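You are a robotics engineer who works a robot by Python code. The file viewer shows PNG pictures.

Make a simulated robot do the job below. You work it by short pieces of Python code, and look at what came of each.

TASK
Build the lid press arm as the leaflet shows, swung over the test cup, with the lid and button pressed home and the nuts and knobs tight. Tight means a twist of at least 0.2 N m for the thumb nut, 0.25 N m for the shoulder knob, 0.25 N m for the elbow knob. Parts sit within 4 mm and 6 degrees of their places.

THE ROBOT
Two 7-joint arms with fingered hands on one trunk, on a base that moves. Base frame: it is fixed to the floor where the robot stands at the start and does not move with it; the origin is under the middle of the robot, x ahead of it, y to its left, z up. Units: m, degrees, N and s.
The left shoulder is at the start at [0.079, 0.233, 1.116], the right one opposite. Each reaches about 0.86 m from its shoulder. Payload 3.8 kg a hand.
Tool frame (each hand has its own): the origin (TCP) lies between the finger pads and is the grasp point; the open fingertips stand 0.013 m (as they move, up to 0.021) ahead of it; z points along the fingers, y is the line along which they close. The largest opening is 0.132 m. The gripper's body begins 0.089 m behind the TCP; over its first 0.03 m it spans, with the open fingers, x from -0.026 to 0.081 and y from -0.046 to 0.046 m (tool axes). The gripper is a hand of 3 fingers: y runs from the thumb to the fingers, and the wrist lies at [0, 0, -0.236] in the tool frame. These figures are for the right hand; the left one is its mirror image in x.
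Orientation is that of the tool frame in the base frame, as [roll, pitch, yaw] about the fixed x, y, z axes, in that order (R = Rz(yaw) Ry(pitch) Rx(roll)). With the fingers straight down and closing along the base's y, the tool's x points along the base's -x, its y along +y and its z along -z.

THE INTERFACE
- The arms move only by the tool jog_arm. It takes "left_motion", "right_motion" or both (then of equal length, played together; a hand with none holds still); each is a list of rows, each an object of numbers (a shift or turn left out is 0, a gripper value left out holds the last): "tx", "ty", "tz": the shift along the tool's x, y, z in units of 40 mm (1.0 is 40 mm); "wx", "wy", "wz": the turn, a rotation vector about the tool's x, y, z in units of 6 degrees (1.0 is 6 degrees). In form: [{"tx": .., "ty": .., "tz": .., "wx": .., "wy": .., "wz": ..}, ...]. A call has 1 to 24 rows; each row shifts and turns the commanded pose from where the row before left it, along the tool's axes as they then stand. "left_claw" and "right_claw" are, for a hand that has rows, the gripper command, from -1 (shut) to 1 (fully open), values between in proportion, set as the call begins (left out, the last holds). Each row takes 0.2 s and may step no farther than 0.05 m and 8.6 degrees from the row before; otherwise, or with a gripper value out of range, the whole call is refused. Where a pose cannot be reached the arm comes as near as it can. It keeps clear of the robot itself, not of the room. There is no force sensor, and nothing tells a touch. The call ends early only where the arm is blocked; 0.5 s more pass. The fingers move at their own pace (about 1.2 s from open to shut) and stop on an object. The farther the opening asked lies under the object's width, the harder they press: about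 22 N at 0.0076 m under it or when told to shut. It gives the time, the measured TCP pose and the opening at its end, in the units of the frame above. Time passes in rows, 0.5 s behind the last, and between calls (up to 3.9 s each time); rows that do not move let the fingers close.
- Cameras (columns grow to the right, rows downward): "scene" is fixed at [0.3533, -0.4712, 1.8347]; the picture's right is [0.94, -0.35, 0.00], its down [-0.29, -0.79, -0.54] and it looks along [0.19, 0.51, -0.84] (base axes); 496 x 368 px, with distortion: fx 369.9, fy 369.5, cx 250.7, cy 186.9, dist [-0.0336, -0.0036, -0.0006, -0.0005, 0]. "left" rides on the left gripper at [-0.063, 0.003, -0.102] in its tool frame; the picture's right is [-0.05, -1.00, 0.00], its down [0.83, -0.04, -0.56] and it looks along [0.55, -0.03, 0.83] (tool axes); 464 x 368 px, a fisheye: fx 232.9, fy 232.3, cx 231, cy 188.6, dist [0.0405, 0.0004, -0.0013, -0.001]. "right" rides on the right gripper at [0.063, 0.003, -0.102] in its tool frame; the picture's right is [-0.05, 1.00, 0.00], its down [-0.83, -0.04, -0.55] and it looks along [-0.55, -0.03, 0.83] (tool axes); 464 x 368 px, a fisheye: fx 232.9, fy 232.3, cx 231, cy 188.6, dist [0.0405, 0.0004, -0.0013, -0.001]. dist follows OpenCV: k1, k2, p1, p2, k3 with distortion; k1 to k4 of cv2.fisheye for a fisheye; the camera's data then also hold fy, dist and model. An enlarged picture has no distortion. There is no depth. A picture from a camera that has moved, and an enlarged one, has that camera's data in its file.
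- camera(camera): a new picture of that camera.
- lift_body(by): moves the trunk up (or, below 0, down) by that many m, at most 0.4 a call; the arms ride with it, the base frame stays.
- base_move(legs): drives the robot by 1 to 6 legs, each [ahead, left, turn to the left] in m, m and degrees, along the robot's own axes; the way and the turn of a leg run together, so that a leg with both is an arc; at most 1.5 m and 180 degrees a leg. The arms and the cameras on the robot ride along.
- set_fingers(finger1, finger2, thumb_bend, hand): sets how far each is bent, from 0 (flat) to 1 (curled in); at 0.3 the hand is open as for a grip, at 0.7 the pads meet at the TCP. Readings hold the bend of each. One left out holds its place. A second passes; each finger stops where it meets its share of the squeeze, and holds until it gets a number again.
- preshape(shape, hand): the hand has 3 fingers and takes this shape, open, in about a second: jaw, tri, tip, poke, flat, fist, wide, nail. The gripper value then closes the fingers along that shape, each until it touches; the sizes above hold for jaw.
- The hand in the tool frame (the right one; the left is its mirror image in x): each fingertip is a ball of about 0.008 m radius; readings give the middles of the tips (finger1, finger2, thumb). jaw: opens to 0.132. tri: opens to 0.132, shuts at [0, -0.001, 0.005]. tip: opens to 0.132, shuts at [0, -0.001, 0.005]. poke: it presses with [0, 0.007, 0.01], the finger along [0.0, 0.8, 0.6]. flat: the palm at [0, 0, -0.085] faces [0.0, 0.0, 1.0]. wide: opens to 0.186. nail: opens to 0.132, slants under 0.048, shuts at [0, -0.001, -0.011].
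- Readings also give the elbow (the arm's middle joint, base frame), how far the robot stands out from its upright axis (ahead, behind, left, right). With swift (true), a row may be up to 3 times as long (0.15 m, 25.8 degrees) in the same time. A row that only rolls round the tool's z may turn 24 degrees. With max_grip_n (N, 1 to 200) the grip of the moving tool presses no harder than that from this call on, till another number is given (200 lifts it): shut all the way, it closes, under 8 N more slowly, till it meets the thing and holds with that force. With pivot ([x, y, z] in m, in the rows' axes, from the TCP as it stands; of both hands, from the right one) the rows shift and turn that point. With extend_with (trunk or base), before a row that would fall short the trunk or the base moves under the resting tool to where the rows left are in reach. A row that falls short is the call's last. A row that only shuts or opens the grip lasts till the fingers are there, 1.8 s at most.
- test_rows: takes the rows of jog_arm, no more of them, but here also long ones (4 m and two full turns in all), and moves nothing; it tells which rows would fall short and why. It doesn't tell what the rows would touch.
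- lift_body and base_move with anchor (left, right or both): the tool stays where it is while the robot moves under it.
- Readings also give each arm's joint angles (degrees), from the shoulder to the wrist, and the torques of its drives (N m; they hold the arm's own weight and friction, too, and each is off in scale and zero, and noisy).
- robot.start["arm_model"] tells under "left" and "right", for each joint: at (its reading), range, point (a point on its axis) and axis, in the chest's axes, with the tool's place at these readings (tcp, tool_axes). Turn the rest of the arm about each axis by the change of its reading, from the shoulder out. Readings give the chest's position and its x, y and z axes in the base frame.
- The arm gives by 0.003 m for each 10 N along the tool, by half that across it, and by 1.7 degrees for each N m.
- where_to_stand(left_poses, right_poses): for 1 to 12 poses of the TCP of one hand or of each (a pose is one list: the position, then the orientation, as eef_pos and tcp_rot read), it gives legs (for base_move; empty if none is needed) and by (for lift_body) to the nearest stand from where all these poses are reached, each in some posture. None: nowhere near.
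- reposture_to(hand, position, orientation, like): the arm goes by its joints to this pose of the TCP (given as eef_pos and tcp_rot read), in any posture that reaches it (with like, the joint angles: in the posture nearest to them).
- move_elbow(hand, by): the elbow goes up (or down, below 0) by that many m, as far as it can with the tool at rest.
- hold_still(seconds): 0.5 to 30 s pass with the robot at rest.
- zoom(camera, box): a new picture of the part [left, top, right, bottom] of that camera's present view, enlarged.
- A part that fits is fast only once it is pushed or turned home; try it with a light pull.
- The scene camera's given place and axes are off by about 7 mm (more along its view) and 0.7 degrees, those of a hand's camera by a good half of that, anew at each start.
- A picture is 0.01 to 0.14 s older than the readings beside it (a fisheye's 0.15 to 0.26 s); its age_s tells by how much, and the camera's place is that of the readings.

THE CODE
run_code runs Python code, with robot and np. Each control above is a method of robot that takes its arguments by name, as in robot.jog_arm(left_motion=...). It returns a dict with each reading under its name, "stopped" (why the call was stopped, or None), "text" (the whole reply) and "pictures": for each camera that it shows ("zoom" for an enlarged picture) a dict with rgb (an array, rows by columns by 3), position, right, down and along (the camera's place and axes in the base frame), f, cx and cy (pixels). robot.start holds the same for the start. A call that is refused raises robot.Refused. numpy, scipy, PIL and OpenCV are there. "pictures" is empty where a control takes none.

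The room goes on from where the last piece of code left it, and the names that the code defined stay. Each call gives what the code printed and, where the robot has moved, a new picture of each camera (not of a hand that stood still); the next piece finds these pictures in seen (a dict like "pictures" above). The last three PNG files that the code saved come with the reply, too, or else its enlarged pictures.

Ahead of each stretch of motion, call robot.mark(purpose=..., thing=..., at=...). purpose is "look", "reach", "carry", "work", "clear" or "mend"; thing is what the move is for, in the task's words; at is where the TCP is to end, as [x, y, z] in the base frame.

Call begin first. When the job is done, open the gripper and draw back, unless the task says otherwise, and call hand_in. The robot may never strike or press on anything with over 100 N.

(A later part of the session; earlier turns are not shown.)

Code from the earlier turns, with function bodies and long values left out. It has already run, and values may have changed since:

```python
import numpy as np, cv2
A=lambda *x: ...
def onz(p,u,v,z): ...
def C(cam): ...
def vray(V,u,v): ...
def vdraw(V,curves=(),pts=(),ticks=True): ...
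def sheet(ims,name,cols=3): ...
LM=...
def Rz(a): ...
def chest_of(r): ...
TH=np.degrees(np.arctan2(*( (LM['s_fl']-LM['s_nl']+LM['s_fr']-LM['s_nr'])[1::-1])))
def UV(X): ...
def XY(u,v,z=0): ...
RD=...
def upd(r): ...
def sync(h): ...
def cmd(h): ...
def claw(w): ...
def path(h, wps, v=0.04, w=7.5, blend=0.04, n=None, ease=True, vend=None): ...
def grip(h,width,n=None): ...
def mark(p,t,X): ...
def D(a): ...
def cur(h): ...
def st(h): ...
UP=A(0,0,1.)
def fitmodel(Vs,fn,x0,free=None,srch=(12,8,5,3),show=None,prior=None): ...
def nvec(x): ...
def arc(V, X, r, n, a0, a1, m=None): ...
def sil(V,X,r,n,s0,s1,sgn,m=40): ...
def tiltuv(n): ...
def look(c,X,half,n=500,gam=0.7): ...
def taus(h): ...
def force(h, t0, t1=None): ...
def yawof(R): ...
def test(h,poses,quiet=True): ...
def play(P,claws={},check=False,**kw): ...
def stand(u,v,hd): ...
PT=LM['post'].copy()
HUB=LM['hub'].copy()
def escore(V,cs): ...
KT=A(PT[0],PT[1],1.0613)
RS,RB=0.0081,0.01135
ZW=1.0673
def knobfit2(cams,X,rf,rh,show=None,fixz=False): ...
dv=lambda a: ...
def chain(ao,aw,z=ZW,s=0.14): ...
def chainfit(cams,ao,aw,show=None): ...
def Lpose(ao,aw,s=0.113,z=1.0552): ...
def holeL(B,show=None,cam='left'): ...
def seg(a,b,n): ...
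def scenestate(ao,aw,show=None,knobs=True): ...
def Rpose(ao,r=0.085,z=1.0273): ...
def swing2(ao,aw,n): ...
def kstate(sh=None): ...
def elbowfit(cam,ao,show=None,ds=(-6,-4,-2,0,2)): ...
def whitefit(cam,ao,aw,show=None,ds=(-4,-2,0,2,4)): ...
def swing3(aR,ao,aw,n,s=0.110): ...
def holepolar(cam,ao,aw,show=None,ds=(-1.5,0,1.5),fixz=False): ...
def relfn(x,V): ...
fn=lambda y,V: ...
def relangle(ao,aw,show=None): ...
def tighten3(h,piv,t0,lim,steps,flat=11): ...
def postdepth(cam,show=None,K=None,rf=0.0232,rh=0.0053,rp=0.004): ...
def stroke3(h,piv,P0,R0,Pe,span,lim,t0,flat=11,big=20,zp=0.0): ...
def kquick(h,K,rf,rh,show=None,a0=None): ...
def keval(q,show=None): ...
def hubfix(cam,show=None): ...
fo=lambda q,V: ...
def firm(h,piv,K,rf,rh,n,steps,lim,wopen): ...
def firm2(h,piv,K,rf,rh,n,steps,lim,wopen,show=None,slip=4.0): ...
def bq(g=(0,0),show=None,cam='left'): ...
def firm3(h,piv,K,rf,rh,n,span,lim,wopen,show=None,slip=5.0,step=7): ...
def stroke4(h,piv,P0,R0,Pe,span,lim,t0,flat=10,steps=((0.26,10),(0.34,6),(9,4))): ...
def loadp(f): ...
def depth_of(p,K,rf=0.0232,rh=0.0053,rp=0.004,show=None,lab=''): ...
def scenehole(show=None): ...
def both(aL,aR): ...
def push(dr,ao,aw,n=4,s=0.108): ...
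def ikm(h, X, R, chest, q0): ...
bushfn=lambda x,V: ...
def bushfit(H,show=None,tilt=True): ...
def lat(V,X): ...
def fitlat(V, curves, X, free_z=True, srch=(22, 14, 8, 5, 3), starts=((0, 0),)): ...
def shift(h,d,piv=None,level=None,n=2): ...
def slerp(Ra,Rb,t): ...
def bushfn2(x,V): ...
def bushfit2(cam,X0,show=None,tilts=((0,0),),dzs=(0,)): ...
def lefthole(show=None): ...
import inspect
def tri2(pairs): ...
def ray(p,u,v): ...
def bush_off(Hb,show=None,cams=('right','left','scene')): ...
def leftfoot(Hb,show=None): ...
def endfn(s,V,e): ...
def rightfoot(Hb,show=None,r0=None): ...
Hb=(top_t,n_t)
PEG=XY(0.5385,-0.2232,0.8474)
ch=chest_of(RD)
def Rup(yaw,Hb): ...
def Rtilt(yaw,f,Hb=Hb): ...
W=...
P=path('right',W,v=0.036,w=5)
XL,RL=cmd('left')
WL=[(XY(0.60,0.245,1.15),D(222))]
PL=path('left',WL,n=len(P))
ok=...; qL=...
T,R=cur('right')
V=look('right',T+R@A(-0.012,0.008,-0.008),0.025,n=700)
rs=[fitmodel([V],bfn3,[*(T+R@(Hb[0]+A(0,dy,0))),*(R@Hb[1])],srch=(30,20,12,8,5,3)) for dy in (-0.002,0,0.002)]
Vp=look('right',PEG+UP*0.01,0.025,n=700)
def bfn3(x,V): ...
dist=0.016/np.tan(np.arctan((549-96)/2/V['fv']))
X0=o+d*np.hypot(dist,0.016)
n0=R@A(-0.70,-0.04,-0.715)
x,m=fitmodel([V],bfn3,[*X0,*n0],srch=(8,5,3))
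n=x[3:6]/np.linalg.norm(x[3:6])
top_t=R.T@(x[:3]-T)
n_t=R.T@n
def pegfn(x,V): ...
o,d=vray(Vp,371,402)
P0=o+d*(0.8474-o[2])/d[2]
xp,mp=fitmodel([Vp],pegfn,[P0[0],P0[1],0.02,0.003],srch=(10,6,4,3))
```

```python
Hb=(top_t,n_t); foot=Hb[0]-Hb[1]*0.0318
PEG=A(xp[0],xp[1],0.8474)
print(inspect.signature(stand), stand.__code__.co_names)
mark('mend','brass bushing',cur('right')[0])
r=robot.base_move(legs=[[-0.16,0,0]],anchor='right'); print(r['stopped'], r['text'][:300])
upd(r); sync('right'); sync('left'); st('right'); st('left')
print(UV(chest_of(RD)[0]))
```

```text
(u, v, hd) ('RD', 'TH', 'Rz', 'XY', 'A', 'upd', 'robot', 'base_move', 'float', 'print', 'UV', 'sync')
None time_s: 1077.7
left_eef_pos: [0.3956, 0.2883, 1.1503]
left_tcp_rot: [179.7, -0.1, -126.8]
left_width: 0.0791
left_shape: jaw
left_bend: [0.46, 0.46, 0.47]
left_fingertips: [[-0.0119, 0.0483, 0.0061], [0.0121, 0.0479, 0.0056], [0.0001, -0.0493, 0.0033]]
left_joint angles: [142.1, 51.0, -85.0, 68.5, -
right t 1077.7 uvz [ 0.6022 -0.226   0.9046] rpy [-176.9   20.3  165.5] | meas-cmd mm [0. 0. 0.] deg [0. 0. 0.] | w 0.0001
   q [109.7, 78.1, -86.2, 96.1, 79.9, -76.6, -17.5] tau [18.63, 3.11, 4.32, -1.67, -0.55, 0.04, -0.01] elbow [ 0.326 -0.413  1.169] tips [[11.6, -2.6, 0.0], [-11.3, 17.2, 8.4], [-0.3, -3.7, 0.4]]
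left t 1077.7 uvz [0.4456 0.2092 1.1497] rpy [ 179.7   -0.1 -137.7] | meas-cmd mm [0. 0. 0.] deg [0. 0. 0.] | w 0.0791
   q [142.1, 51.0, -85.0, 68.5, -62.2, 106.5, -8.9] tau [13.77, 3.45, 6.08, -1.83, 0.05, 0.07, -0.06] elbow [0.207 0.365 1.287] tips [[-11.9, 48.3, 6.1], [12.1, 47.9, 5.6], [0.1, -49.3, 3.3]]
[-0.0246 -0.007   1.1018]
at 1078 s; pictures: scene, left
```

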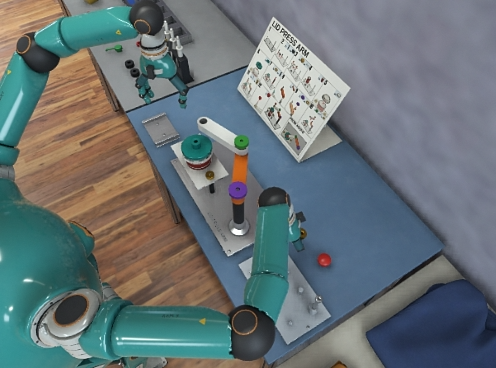

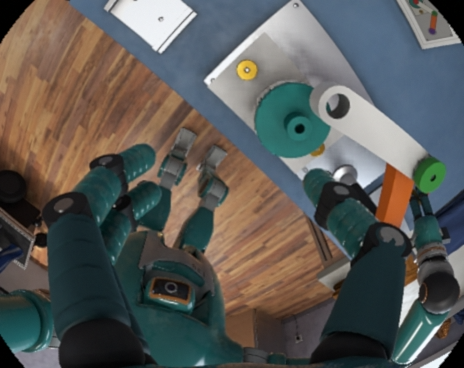

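```python
def pegfit(show=None,free_h=False):
    Vp=look('right',PEG+UP*0.01,0.025,n=700)
    rs=[fitmodel([Vp],pegfn,[*(PEG+XY(a,b,0))[:2],0.0194,0.0028],free=[1,1,free_h,0],srch=(20,12,6,4,3)) for a in (-0.003,0,0.003) for b in (-0.003,0,0.003)]
    xp,mp=max(rs,key=lambda r:escore(Vp,pegfn(r[0],Vp)))
    if show is not None: show.append(vdraw(Vp,pegfn(xp,Vp)))
    print('   peg',UV(A(xp[0],xp[1],0)),xp[2].round(4),'med %.2f'%mp); return A(xp[0],xp[1],0.8474)
show=[]
PEG=pegfit(show)
ch=chest_of(RD); q=A(RD['right_joint angles'])
Rn=Rtilt(170,0.93,Hb); Xh=A(*PEG[:2],0.8474+0.0194+0.007)-Rn@foot
print(UV(Xh),tiltuv(Rn@Hb[1]),'cam corner',UV(Xh+Rn@A(0.081,0,-0.089)))
Xc,Rc=cmd('right')
P=path('right',[(Xh+UP*0.012+XY(0.012,0,0),slerp(Rc,Rn,0.85)),(Xh,Rn)],v=0.02,w=4,blend=0.015)
print(len(P),test('right',P))
mark('mend','brass bushing',Xh)
play({'right':P}); st('right')
T,R=cur('right')
V=look('right',PEG+UP*0.025,0.04,n=700); show.append(vdraw(V,[arc(V,PEG+UP*0.0194,0.0028,UP,-180,180),arc(V,PEG,0.0028,UP,-180,180),arc(V,T+R@foot,0.0054,R@Hb[1],-180,180),arc(V,T+R@Hb[0],0.016,R@Hb[1],-180,180)]))
V=look('scene',PEG+UP*0.025,0.04,n=600); show.append(vdraw(V,[arc(V,PEG+UP*0.0194,0.0028,UP,-180,180),arc(V,T+R@Hb[0],0.016,R@Hb[1],-180,180)]))
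sheet(show[1:],'a.png')
```

```text
peg [ 0.5384 -0.223   0.    ] 0.0194 med 0.27
[ 0.5339 -0.2331  0.8834] [ 2.98 -0.79] cam corner [ 0.4168 -0.2092  0.8978]
8 True
right t 1079.7 uvz [ 0.5343 -0.2324  0.8843] rpy [-175.9   41.   171.4] | meas-cmd mm [0.4 0.8 0.9] deg [ 0.02 -0.27 -0.09] | w 0.0001
   q [102.3, 88.1, -89.2, 129.1, 46.0, -76.4, 8.8] tau [14.78, 2.55, 3.62, -0.77, -0.75, -0.28, -0.02] elbow [ 0.288 -0.461  1.161] tips [[11.6, -2.6, 0.0], [-11.3, 17.2, 8.4], [-0.4, -3.5, 0.1]]
at 1080 s; pictures: scene, right, a.png
```

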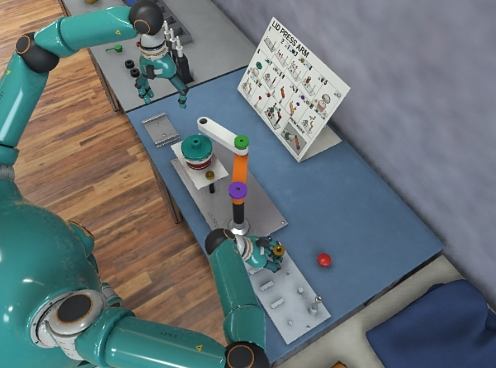

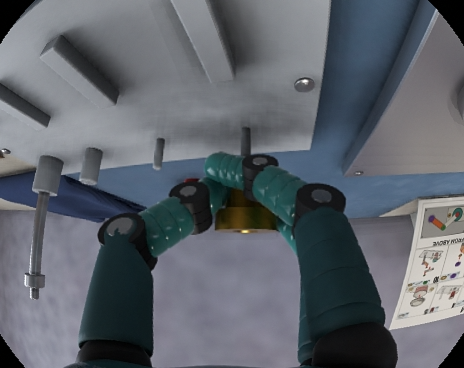

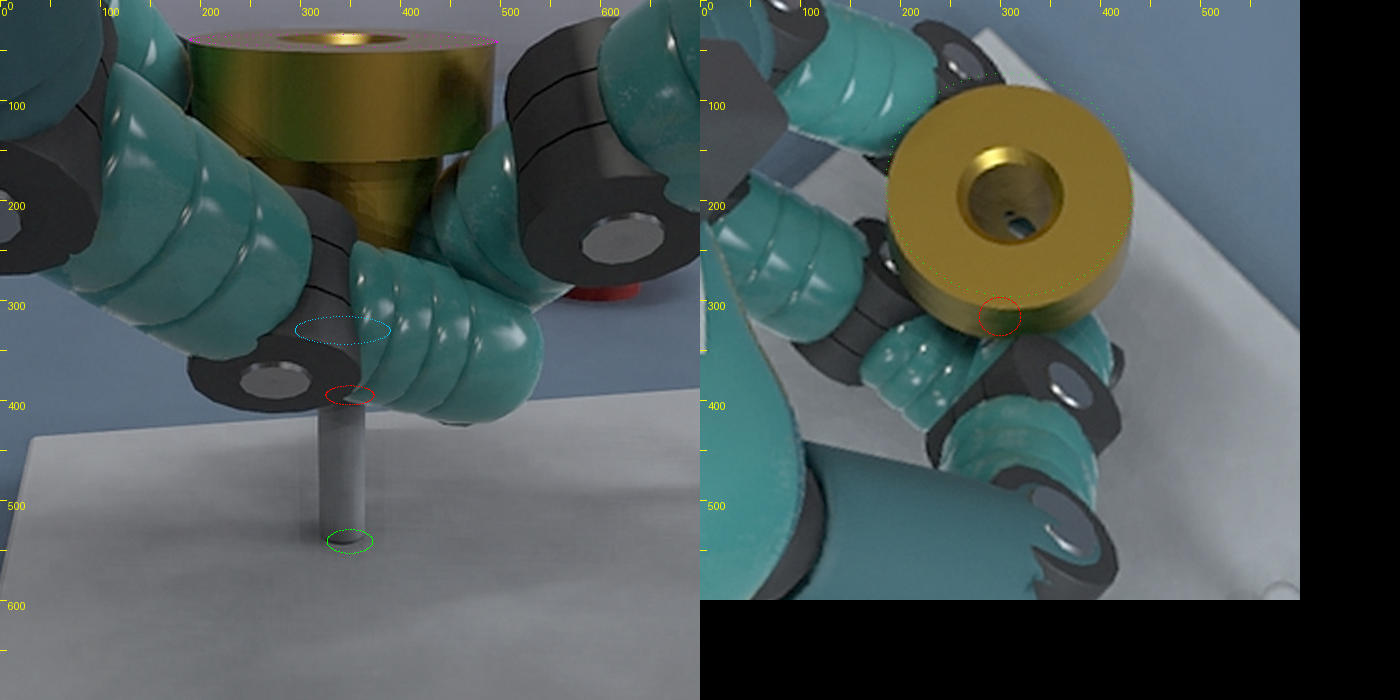

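```python
show=[]
# hand error from features at different depths: screw t1 and both pegs' bases
T,R=cur('right')
Vt1=look('right',LM['t1'],0.012,n=400); show.append(vdraw(Vt1,[arc(Vt1,LM['t1'],0.0035,UP,-180,180)]))
P2=XY(0.5375,-0.2782,0.8474)
V2=look('right',P2+UP*0.01,0.016,n=400); show.append(vdraw(V2,pegfn([*P2[:2],0.0194,0.0028],V2)))
V3=look('right',LM['s_fr'],0.016,n=400); show.append(vdraw(V3,[arc(V3,LM['s_fr'],0.0035,UP,-180,180)]))
V4=look('scene',P2+UP*0.01,0.016,n=400); show.append(vdraw(V4,pegfn([*P2[:2],0.0194,0.0028],V4)))
xs=bushfit2('scene',T+R@Hb[0],show,tilts=((3,0),),dzs=(0,))
V5=look('scene',T+R@Hb[0],0.03,n=600)
xs2,m=fitmodel([V5],bushfn2,[*(T+R@Hb[0]),*((R@Hb[1])[:2])],free=[1,1,0,1,1],srch=(22,14,8,5,3)); print('scene, z fixed: shift',UV(xs2[:3]-T-R@Hb[0])*1000,tiltuv(nvec(xs2)),m)
sheet(show[:4],'a.png',cols=4)
```

```text
scene top [ 0.5406 -0.2225  0.9019] tilt [ 0.99 -1.13] bottom [ 0.54   -0.2218  0.8701] med 0.27
scene, z fixed: shift [-1.2073 -1.1962  0.    ] [1.16 0.02] 0.501435645277146
at 1080 s; pictures: a.png
```

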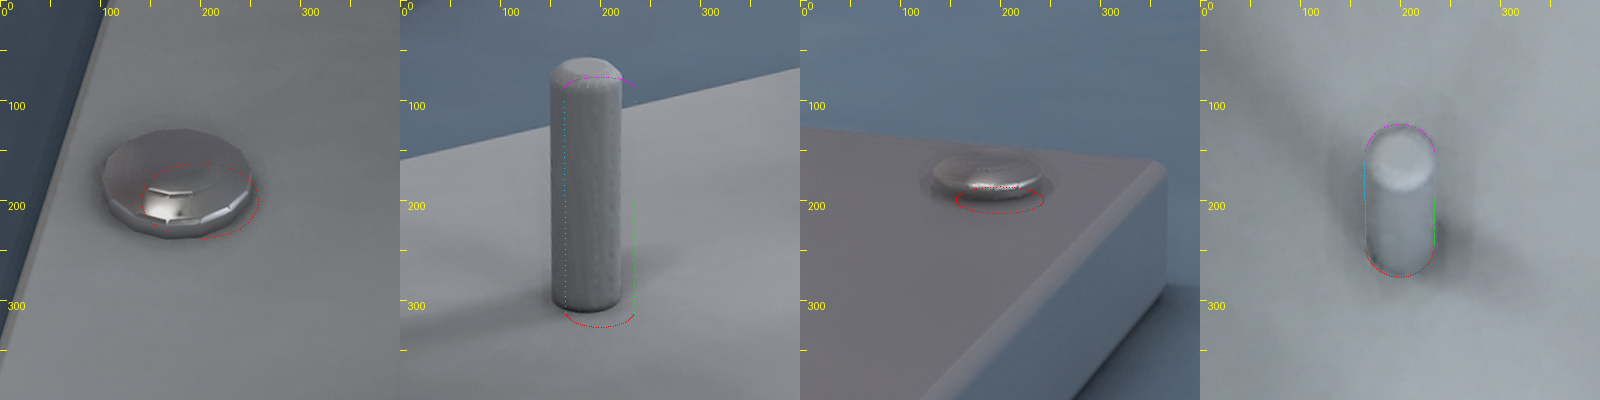

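```python
Xc,Rc=cmd('right'); t0=taus('right')
mark('mend','brass bushing',Xc-UP*0.014)
play({'right':[(Xc-UP*d,Rc) for d in (0.003,0.006,0.008,0.010,0.012,0.0138)]}); st('right'); print(force('right',t0))
T,R=cur('right'); show=[]
V=look('right',PEG+UP*0.02,0.04,n=700); show.append(vdraw(V,[arc(V,PEG,0.0028,UP,-180,180),arc(V,T+R@foot,0.0054,R@Hb[1],-180,180),arc(V,T+R@Hb[0],0.016,R@Hb[1],-180,180)]))
V=look('scene',PEG+UP*0.025,0.04,n=600); show.append(vdraw(V,[arc(V,T+R@Hb[0],0.016,R@Hb[1],-180,180)]))
sheet(show,'a.png')
```

```text
right t 1081.4 uvz [ 0.5319 -0.2324  0.8691] rpy [-175.7   40.9  171.6] | meas-cmd mm [-2.   0.8 -0.5] deg [-0.09 -0.17 -0.06] | w 0.0001
   q [100.6, 87.2, -89.7, 128.7, 43.9, -75.8, 10.1] tau [14.45, 3.05, 3.54, -0.73, -0.88, -0.09, 0.01] elbow [ 0.292 -0.457  1.152] tips [[11.6, -2.6, 0.0], [-11.3, 17.2, 8.4], [-0.4, -3.5, 0.1]]
(array([-1.1, -0.1,  0.8]), -0.06)
at 1081 s; pictures: scene, right, a.png
```

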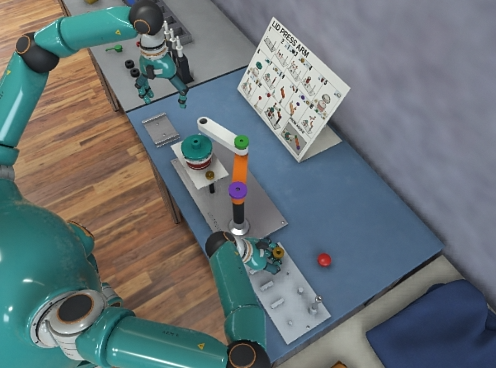

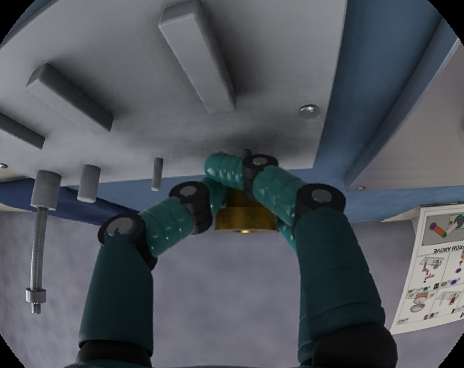

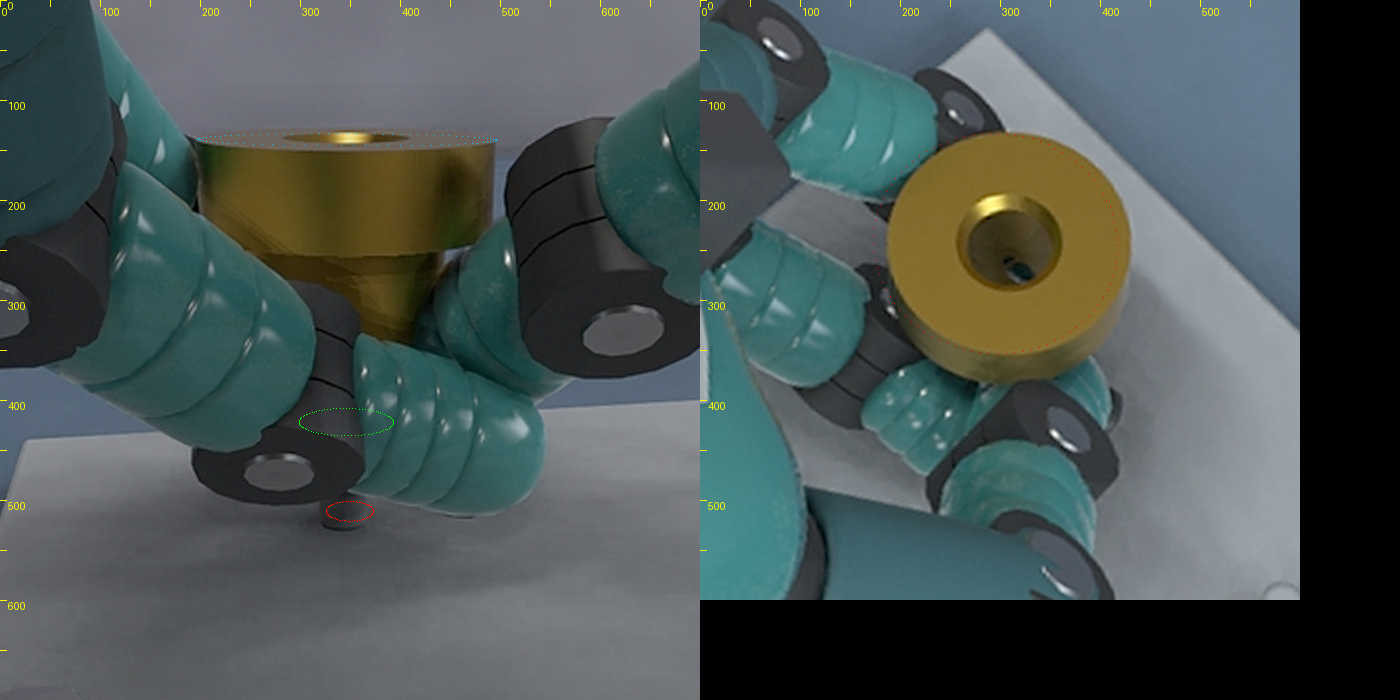

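```python
Xc,Rc=cmd('right')
play({'right':[(Xc-UP*0.0018,Rc)]})
mark('clear','brass bushing',Xc-UP*0.0018)
r=robot.set_fingers(finger2=0.51,thumb_bend=0.61,hand='right'); upd(r); st('right'); print(r['right_bend'])
T,R=cur('right'); show=[]
V=look('right',PEG+UP*0.02,0.04,n=700); show.append(vdraw(V,[]))
V=look('scene',PEG+UP*0.025,0.04,n=600); show.append(vdraw(V,[]))
sheet(show,'a.png')
```

```text
right t 1083.1 uvz [ 0.5336 -0.233   0.8679] rpy [-175.7   40.8  171.6] | meas-cmd mm [-0.2  0.1  0. ] deg [-0.11 -0.05 -0.1 ] | w 0.0076
   q [100.3, 87.0, -89.7, 128.5, 43.6, -75.7, 10.2] tau [15.37, 3.58, 3.77, -0.58, -0.85, 0.04, 0.02] elbow [ 0.293 -0.456  1.149] tips [[12.2, -3.3, 0.9], [-11.4, 35.9, 10.2], [0.5, -23.0, 3.7]]
[0.75, 0.52, 0.61]
at 1083 s; pictures: scene, right, a.png
```

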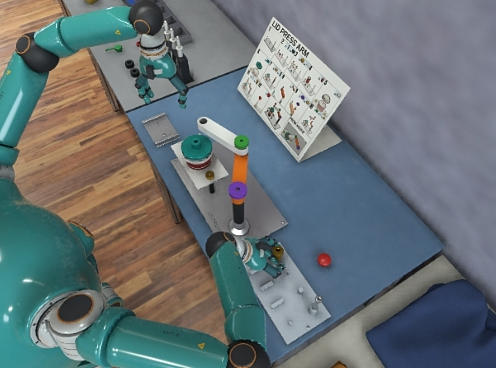

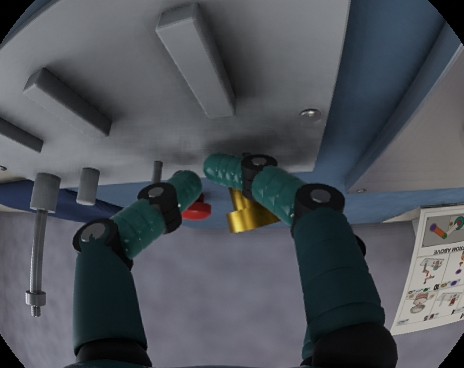

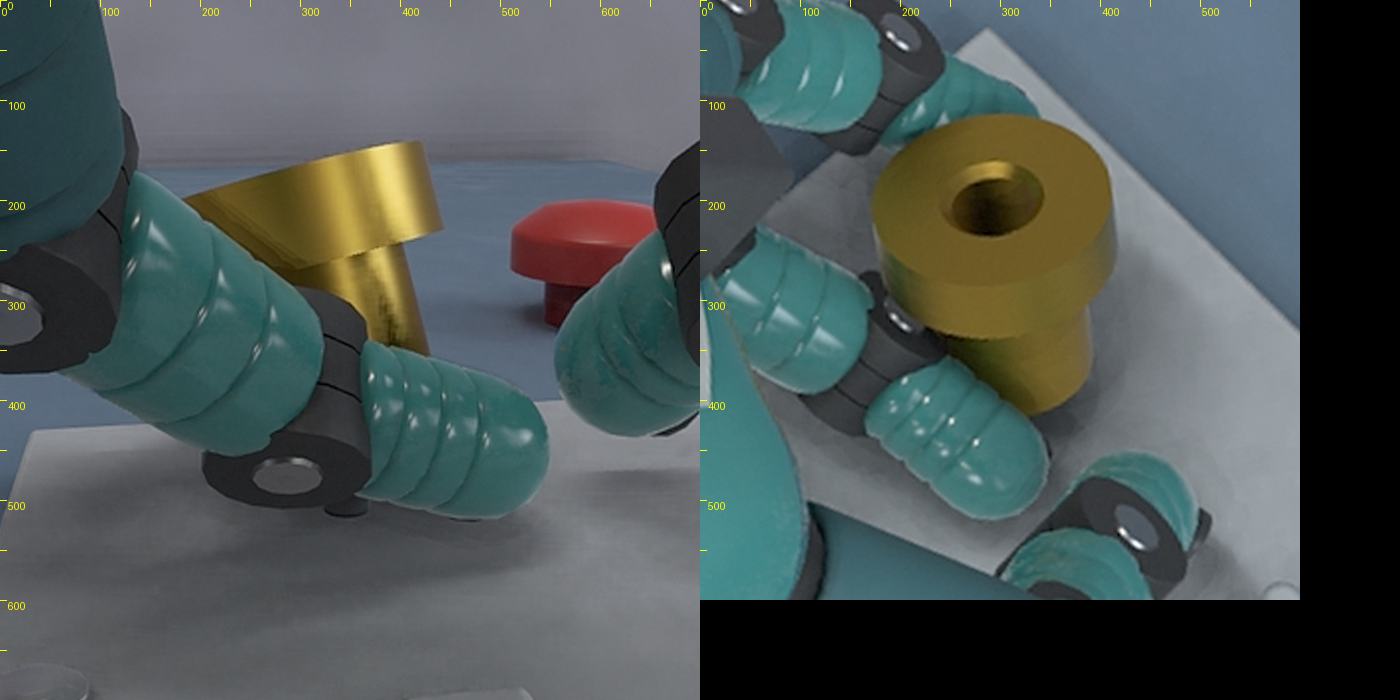

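```python
Xc,Rc=cmd('right'); b=dv(171.5)
mark('clear','brass bushing',Xc+b*0.011)
play({'right':[(Xc+b*d+UP*d*0.1,Rc) for d in (0.002,0.005,0.008,0.011)]}); st('right')
show=[]
V=look('right',PEG+UP*0.02,0.04,n=700); show.append(vdraw(V,[]))
V=look('scene',PEG+UP*0.025,0.04,n=600); show.append(vdraw(V,[]))
sheet(show,'a.png')
```

```text
right t 1084.4 uvz [ 0.5215 -0.2328  0.8683] rpy [-175.9   41.   171.4] | meas-cmd mm [-1.4 -1.3 -0.7] deg [ 0.01 -0.24 -0.11] | w 0.0093
   q [100.0, 87.4, -89.6, 130.9, 43.0, -77.1, 11.7] tau [13.62, 3.24, 3.38, -0.52, -0.6, -0.17, -0.03] elbow [ 0.288 -0.46   1.15 ] tips [[12.1, -2.1, 1.1], [-11.8, 39.8, 7.5], [0.5, -23.0, 3.7]]
at 1084 s; pictures: scene, right, a.png
```

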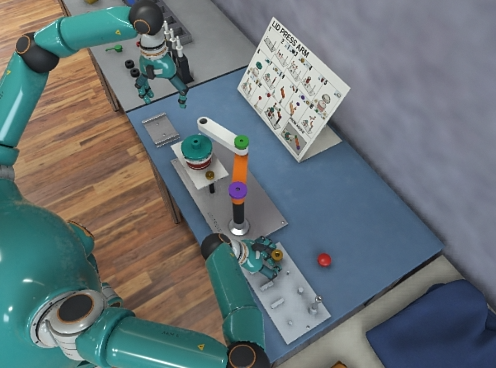

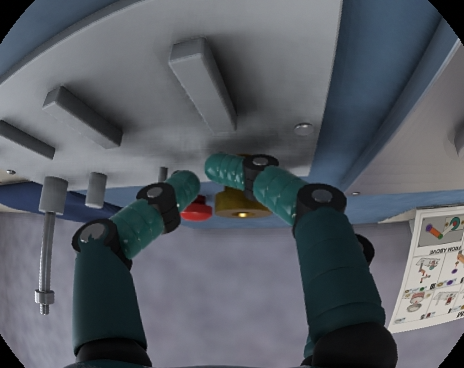

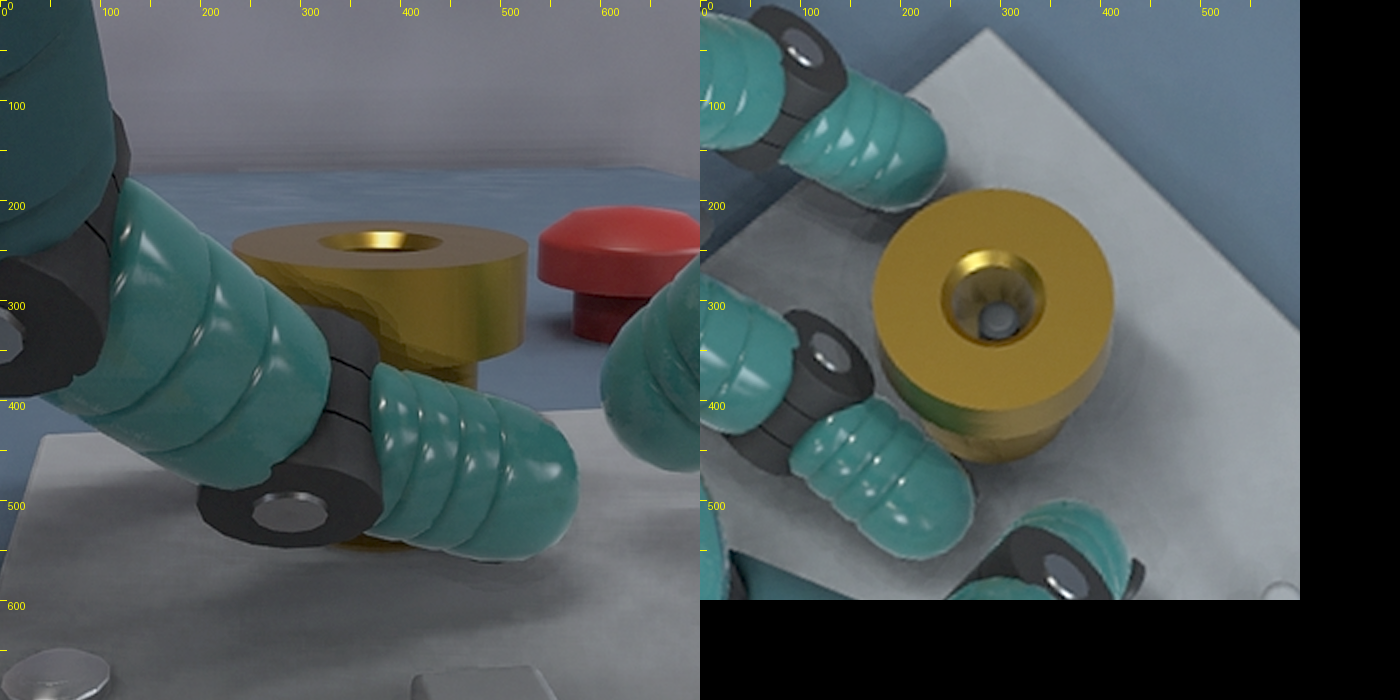

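```python
show=[]
p=C('scene'); Xh=onz(p,202.5,121.5,ZW); Xg=onz(p,242,141,1.0853); print(UV(Xh),UV(Xg))
def holefit(cam,X0,show=None,half=0.03,fixz=True):
    V=look(cam,X0,half,n=600); f2=lambda y,V:[arc(V,y[:3],RB,UP,-180,180),arc(V,y[:3],0.018,UP,-180,180)[::1]][:1]
    y,m=max([fitmodel([V],f2,[*(X0+XY(a,b,0))],free=[1,1,not fixz],srch=(22,14,8,5,3)) for a in (-0.003,0,0.003) for b in (-0.003,0.003)],key=lambda r:escore(V,f2(r[0],V)))
    if show is not None: show.append(vdraw(V,f2(y,V)))
    print('   ',cam,'hole',UV(y),'med %.2f'%m); return y
Xh=holefit('scene',Xh,show)
Kg2,ag=knobfit2(['scene'],Xg,0.0194,0.0043,show,fixz=True)
Kp2,ap=knobfit2(['scene'],KT,0.0232,0.0053,show,fixz=True)
ao=np.degrees(np.arctan2(*UV(Kg2-PT)[1::-1])); aw=np.degrees(np.arctan2(*UV(Xh-Kg2)[1::-1])); print('orange',ao,'white',aw,'hole-hub',UV(Xh-HUB)*1000)
sheet(show,'a.png')
```

```text
[0.5209 0.1637 1.0673] [0.5733 0.0305 1.0853]
    scene hole [0.5236 0.1637 1.0673] med 0.50
   knob top [0.5728 0.0327 1.0853] angle to table 26.5 med 0.49
   knob top [ 0.4938 -0.0829  1.0613] angle to table 12.5 med 0.26
orange 55.67296405337743 white 110.570347986364 hole-hub [38.5142 15.9672 49.3703]
at 1084 s; pictures: a.png
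```

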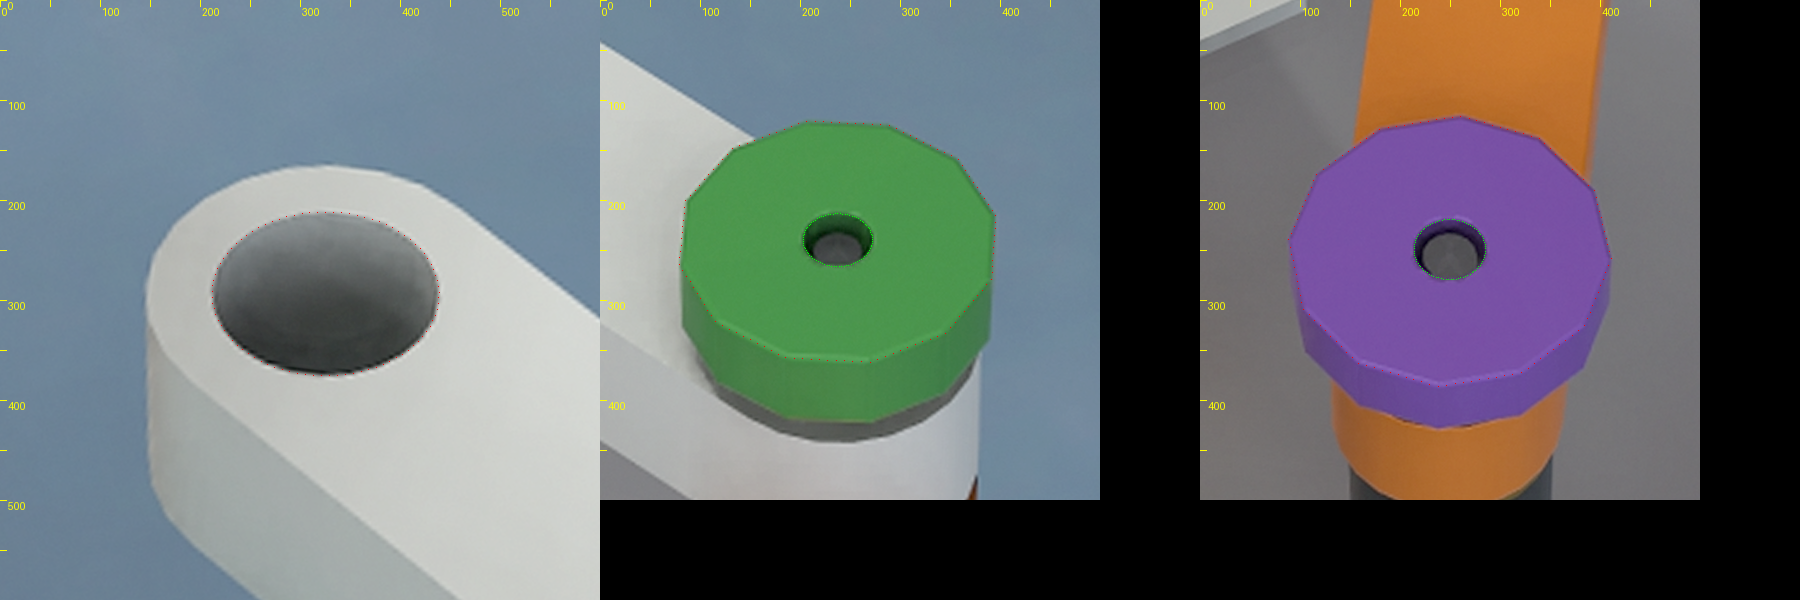

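```python
ch=chest_of(RD); qR=A([140.0,41.4,-74.8,97.8,116.3,-92.7,64.6]); qL=A(RD['left_joint angles'])
for fwd in (0,0.08,0.16):
    c2=(ch[0]+Rz(12.4+TH)@A(fwd,0,0),ch[1]); print('fwd',fwd,UV(c2[0]))
    for nm,X,yaw in [('hole',A(*Xh[:2],1.11),118),('hub',A(*HUB[:2],1.08),126),('hub hi',A(*HUB[:2],1.2),126),('hub hi',A(*HUB[:2],1.2),170),('rod',XY(0.538,-0.396,0.955),170),('rod hi',XY(0.538,-0.396,1.1),170),('btn',XY(0.648,-0.299,0.856),170),('post hi',XY(0.49,-0.08,1.21),150)]:
        q,e,m=ikm('right',X,D(yaw),c2,qR); print('   ',nm,yaw,q.round(0),round(e,1),round(m))
```

```text
fwd 0 [-0.0257 -0.0071  1.1024]
    hole 118 [ 141.    9.  -89.   11.  113. -106.   18.] 10.9 9
    hub 126 [140.  25. -89.  46. 118. -99.  28.] 0.0 16
    hub hi 126 [ 150.   12.  -89.   11.  117. -114.   11.] 12.6 1
    hub hi 170 [ 150.   12.  -89.   11.  117. -114.  -33.] 12.6 1
    rod 170 [111.  97. -87.  83. 105. -89. -58.] 0.0 26
    rod hi 170 [ 139.   92.  -99.   69.  107. -107.  -63.] 0.0 8
    btn 170 [103.  67. -84.  52. 102. -82. -61.] 0.0 33
    post hi 150 [ 153.   58.  -97.   66.  125. -110.   -7.] 0.0 5
fwd 0.08 [0.0524 0.0101 1.1024]
    hole 118 [ 144.   28.  -88.   56.  120. -100.   43.] 0.0 15
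    hub 126 [141.  35. -84.  75. 119. -95.  47.] 0.0 20
    hub hi 126 [ 153.   29.  -87.   52.  126. -108.   35.] 0.0 7
    hub hi 170 [ 153.   29.  -87.   52.  126. -108.   -9.] 0.0 7
    rod 170 [ 77. 111. -53. 100. 108. -87. -54.] 0.0 28
    rod hi 170 [ 130.  106.  -82.   88.  107. -112.  -55.] 0.0 3
    btn 170 [ 99.  84. -83.  81. 100. -78. -48.] 0.0 37
    post hi 150 [ 154.   68.  -89.   87.  128. -111.    8.] 0.0 4
fwd 0.16 [0.1306 0.0273 1.1024]
    hole 118 [144.  36. -81.  79. 122. -97.  60.] 0.0 18
    hub 126 [141.  39. -79.  93. 120. -93.  62.] 0.0 22
    hub hi 126 [ 153.   37.  -78.   74.  129. -106.   53.] 0.0 9
    hub hi 170 [ 153.   37.  -78.   74.  129. -106.    9.] 0.0 9
    rod 170 [ 90. 126. -71. 115. 111. -81. -56.] 0.0 21
    rod hi 170 [ 68. 130. -34. 100. 124. -99. -61.] 0.0 16
    btn 170 [ 92.  97. -77. 102.  99. -76. -41.] 0.0 39
    post hi 150 [ 153.   75.  -79.  103.  134. -112.   22.] 0.0 3
at 1084 s; pictures: none, as the robot has not moved
```

```python
V5=look('scene',PEG+UP*0.0318,0.03,n=600)
xs2,m=fitmodel([V5],bushfn2,[*(PEG+UP*0.0318),0,0],free=[1,1,0,0,0],srch=(22,14,8,5,3)); Bp=xs2[:3]; print(UV(Bp),m)
Xc,Rc=cmd('right'); b=dv(171.5); Rg=D(170)
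Xhov=Bp+UP*0.021
P=path('right',[(Xc+b*0.009+UP*0.008,Rc),(Xc+b*0.012+UP*0.04,slerp(Rc,Rg,0.35)),(Xhov+UP*0.012,slerp(Rc,Rg,0.9)),(Xhov,Rg)],v=0.02,w=6.5,blend=0.01)
print(len(P),test('right',P))
mark('reach','brass bushing',Xhov)
play({'right':P},{'right':claw(0.05)},max_grip_n=40); st('right')
show=[]
xr=bushfit2('right',Bp,show,tilts=((0,0),),dzs=(0,0.002,-0.002))
T,R=cur('right'); print('in tool',(R.T@(xr[:3]-T)*1000).round(1))
sheet(show,'a.png')
```

```text
[ 0.5358 -0.2244  0.8792] 0.49745123275742237
10 True
right t 1086.8 uvz [ 0.5357 -0.2239  0.8986] rpy [179.8  -0.  170. ] | meas-cmd mm [-0.1  0.5 -1.6] deg [ 0.21  0.01 -0.01] | w 0.05
   q [107.3, 80.6, -83.6, 93.4, 100.7, -82.4, -31.9] tau [17.61, 3.02, 3.59, -1.2, -0.08, 0.12, -0.01] elbow [ 0.317 -0.424  1.168] tips [[11.7, 33.4, 5.8], [-12.0, 33.1, 4.9], [0.1, -34.3, 3.5]]
    right top [ 0.5379 -0.2242  0.8778] tilt [ 0.25 -0.01] bottom [ 0.5377 -0.2242  0.846 ] med 0.27
in tool [-2.3  0.  20.9]
at 1087 s; pictures: scene, right, a.png
```

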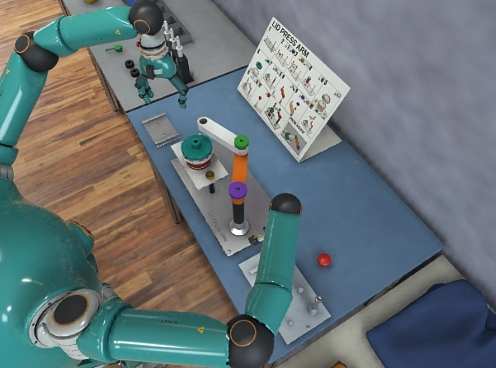

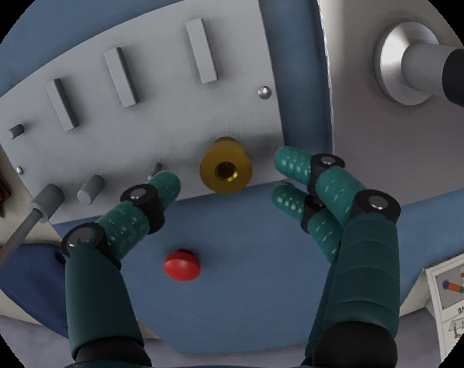

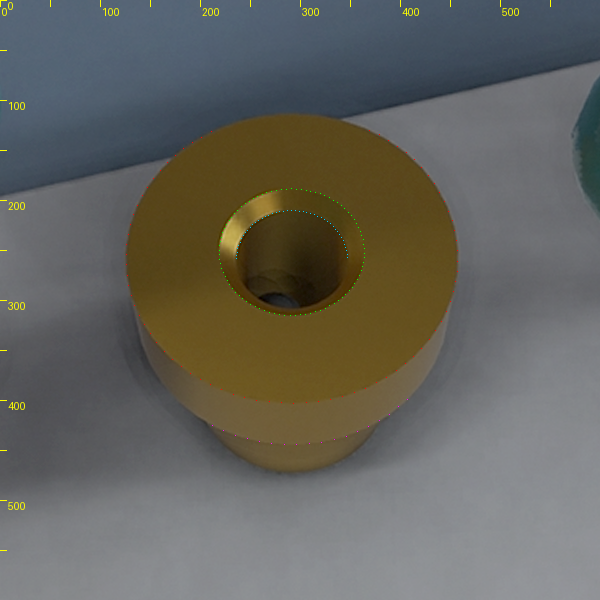

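```python
T,R=cur('right'); Ht=R.T@(xr[:3]-T); Xc,Rc=cmd('right')
d=R@(Ht-A(0,0.0011,-0.0003)); Xg_=Xc+d
mark('reach','brass bushing',Xg_)
play({'right':[(Xc+d*A(a,a,bz),Rc) for a,bz in ((0.6,0.25),(1,0.6),(1,0.88),(1,1))]}); T,R=cur('right')
show=[]
xr=bushfit2('right',xr[:3],show,tilts=((0,0),),dzs=(0,)); Ht=R.T@(xr[:3]-T); print('in tool',(Ht*1000).round(1))
if abs(Ht[0])<0.002 and abs(Ht[1]-0.0011)<0.0025 and -0.002<Ht[2]<0.001:
    grip('right',0.0215,40); st('right'); T,R=cur('right')
    xr=bushfit2('right',xr[:3],show,tilts=((0,0),),dzs=(0,)); Hb=(R.T@(xr[:3]-T),R.T@nvec(xr)); print(Hb)
sheet(show,'a.png')
```

```text
right top [ 0.5348 -0.2221  0.8857] tilt [-4.04 16.6 ] bottom [ 0.5369 -0.2312  0.8553] med 0.65
in tool [ 3.9  1.9 -5.8]
at 1088 s; pictures: scene, right, a.png
```

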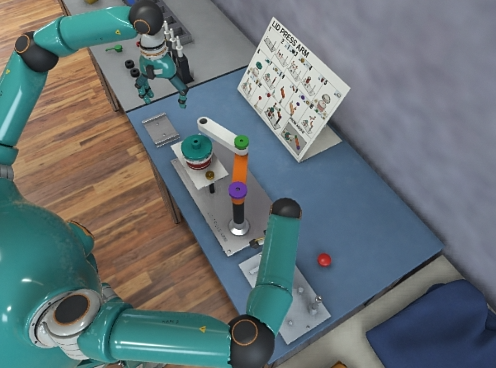

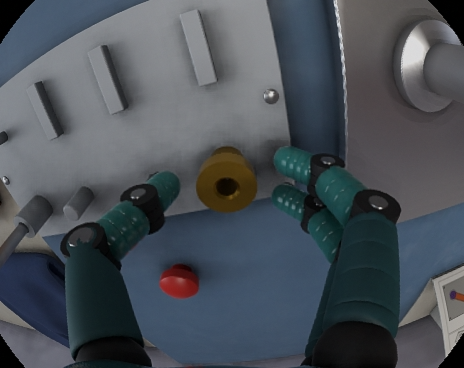

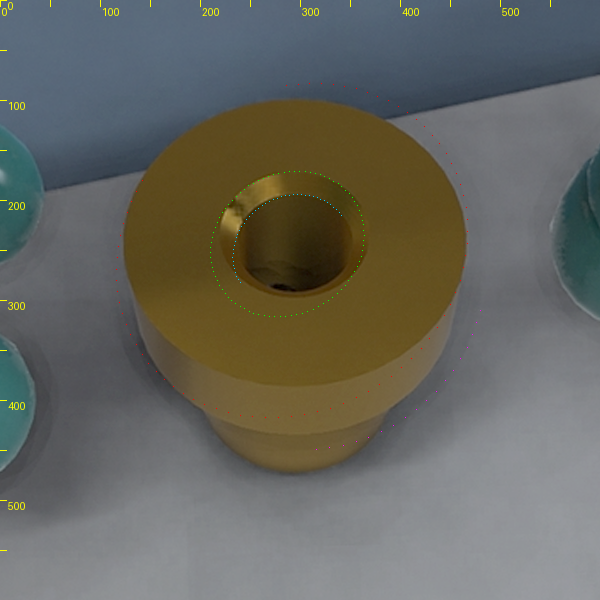

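```python
show=[]; T,R=cur('right')
xr=bushfit2('right',T+R@A(0,0.001,0),show,tilts=((0,0),),dzs=(0,0.002,-0.002,0.004)); Ht=R.T@(xr[:3]-T); print('in tool',(Ht*1000).round(1))
if abs(Ht[0])<0.002 and abs(Ht[1]-0.0011)<0.0025 and -0.0022<Ht[2]<0.0008 and np.abs(tiltuv(nvec(xr))).max()<2:
    grip('right',0.0215,40); st('right'); T,R=cur('right')
    xr=bushfit2('right',T+R@Ht,show,tilts=((0,0),),dzs=(0,0.002,-0.002)); Hb=(R.T@(xr[:3]-T),R.T@nvec(xr)); print(Hb)
sheet(show,'a.png')
```

```text
right top [ 0.5391 -0.224   0.8801] tilt [-0.19  0.22] bottom [ 0.5393 -0.2242  0.8483] med 0.26
in tool [-0.7  0.8 -0.2]
right t 1089.3 uvz [ 0.5383 -0.2246  0.8798] rpy [179.9   0.1 170. ] | meas-cmd mm [0.5 1.1 0.8] deg [ 0.08 -0.1  -0.03] | w 0.0258
   q [105.1, 80.0, -84.0, 93.2, 99.4, -80.1, -32.0] tau [18.0, 3.42, 3.86, -1.54, -0.09, -0.01, -0.02] elbow [ 0.319 -0.427  1.161] tips [[11.7, 20.4, 5.2], [-11.3, 20.2, 4.6], [-0.3, -19.8, 2.9]]
    right top [ 0.5395 -0.2218  0.8807] tilt [0.29 1.56] bottom [ 0.5393 -0.2226  0.8489] med 0.26
(array([-0.0007,  0.003 , -0.0009]), array([-0.0018,  0.0293, -0.9996]))
at 1089 s; pictures: scene, right, a.png
```

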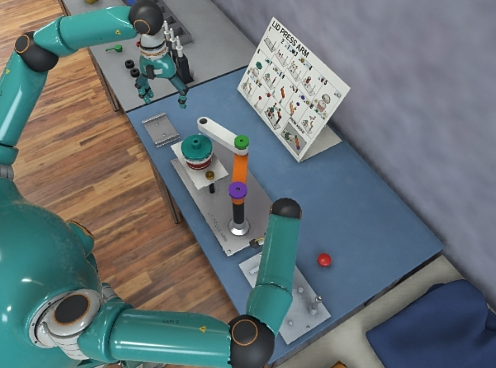

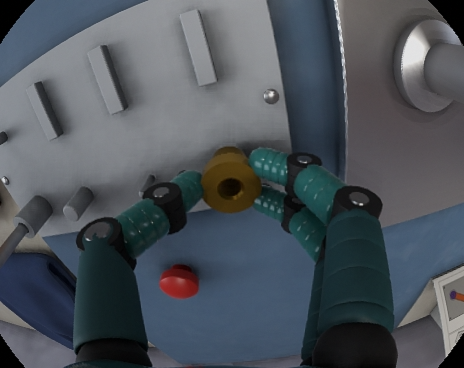

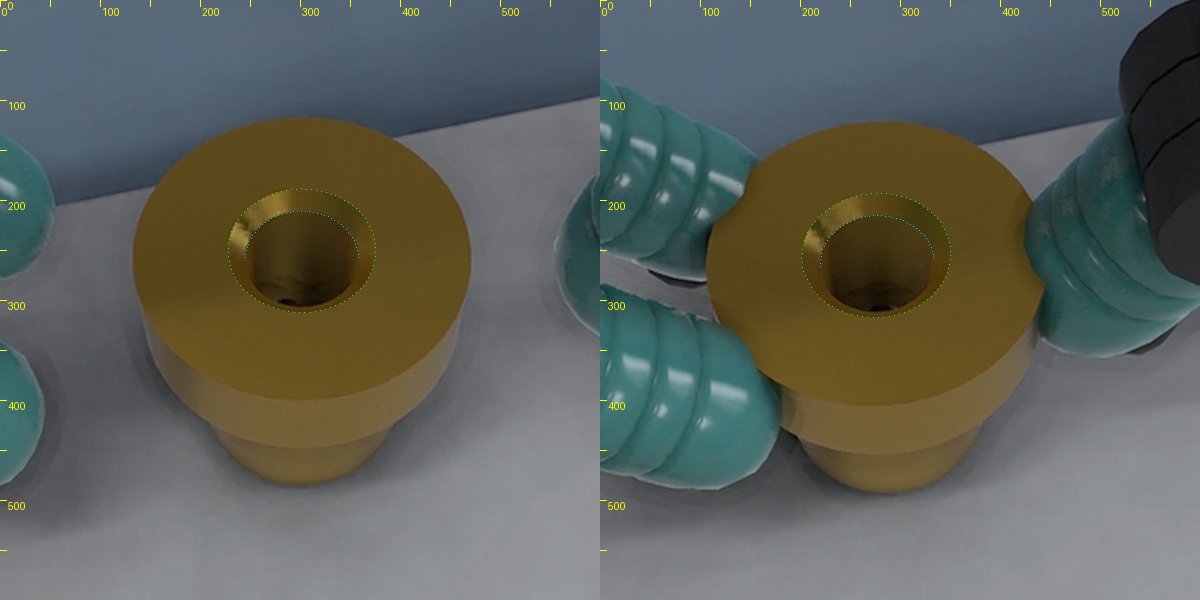

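```python
Xc,Rc=cmd('right')
mark('carry','brass bushing',Xc+UP*0.04)
play({'right':[(Xc+UP*d,Rc) for d in (0.004,0.012,0.022,0.032,0.04)]}); st('right'); T,R=cur('right'); show=[]
xr=bushfit2('right',T+R@Hb[0],show,tilts=((0,0),),dzs=(0,0.002,-0.002)); Hb=(R.T@(xr[:3]-T),R.T@nvec(xr)); print(Hb)
sheet(show,'a.png')
```

```text
right t 1090.8 uvz [ 0.5373 -0.2257  0.9191] rpy [179.8   0.1 170. ] | meas-cmd mm [-0.6  0.1  0. ] deg [ 0.18 -0.1  -0.04] | w 0.0256
   q [110.0, 81.1, -84.0, 92.6, 102.0, -84.4, -32.6] tau [18.06, 2.91, 4.34, -1.2, 0.02, -0.07, -0.05] elbow [ 0.313 -0.425  1.178] tips [[11.7, 20.4, 5.2], [-11.3, 20.2, 4.6], [-0.3, -19.8, 2.9]]
    right top [ 0.5384 -0.2232  0.9194] tilt [0.43 1.34] bottom [ 0.5381 -0.2239  0.8876] med 0.26
(array([-0.0007,  0.0027, -0.0003]), array([-0.0044,  0.0278, -0.9996]))
at 1091 s; pictures: scene, right, a.png
```

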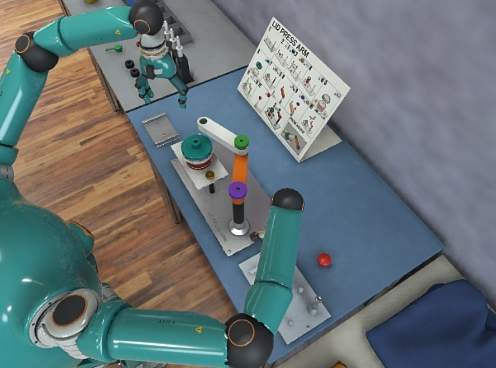

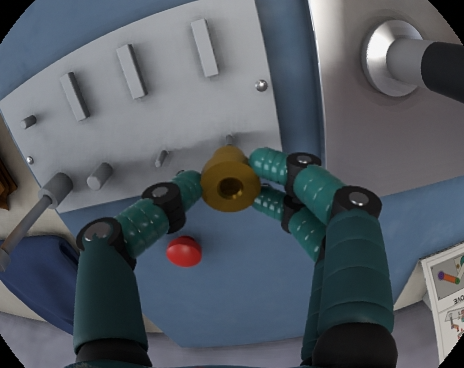

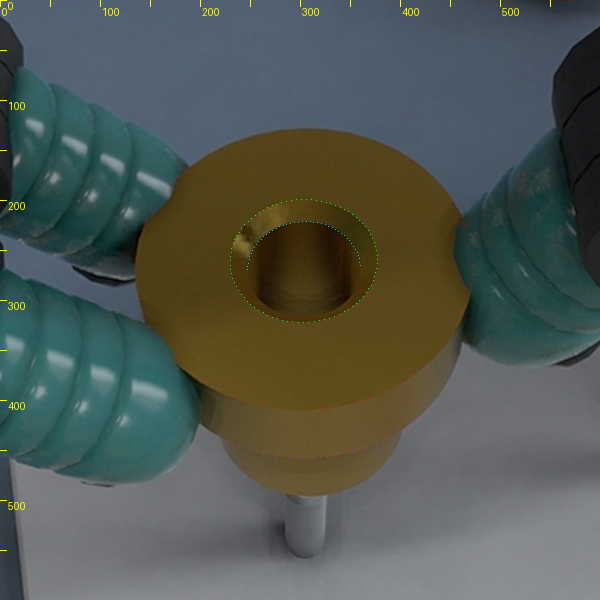

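```python
mark('carry','brass bushing',cur('right')[0])
r=robot.base_move(legs=[[0.16,0,0]],anchor='right'); print(r['stopped'])
upd(r); sync('right'); sync('left'); st('right'); st('left')
T,R=cur('right'); show=[]
xr=bushfit2('right',T+R@Hb[0],show,tilts=((0,0),),dzs=(0,0.002,-0.002)); Hb=(R.T@(xr[:3]-T),R.T@nvec(xr)); print(Hb)
print(UV(chest_of(RD)[0]))
sheet(show,'a.png')
```

```text
None
right t 1094.8 uvz [ 0.5408 -0.2238  0.9194] rpy [179.9   0.1 170.1] | meas-cmd mm [0. 0. 0.] deg [0. 0. 0.] | w 0.0256
   q [106.1, 104.4, -80.1, 129.7, 102.3, -80.7, -19.0] tau [10.24, 2.61, 3.35, -1.59, -0.02, -0.02, -0.01] elbow [ 0.371 -0.468  1.197] tips [[11.7, 20.4, 5.2], [-11.3, 20.2, 4.6], [-0.3, -19.8, 2.9]]
left t 1094.8 uvz [0.602  0.245  1.1496] rpy [ 179.7   -0.1 -137.7] | meas-cmd mm [0. 0. 0.] deg [0. 0. 0.] | w 0.0791
   q [141.7, 51.0, -85.2, 68.7, -62.2, 106.2, -9.0] tau [13.89, 3.45, 5.48, -1.66, -0.02, -0.05, -0.01] elbow [0.368 0.4   1.293] tips [[-11.9, 48.3, 6.1], [12.1, 47.9, 5.6], [0.1, -49.3, 3.3]]
    right top [ 0.5419 -0.2213  0.9197] tilt [0.47 1.45] bottom [ 0.5416 -0.2221  0.8879] med 0.26
(array([-0.0007,  0.0027, -0.0003]), array([-0.0048,  0.0277, -0.9996]))
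[0.1324 0.0268 1.1036]
at 1095 s; pictures: scene, left, a.png
```

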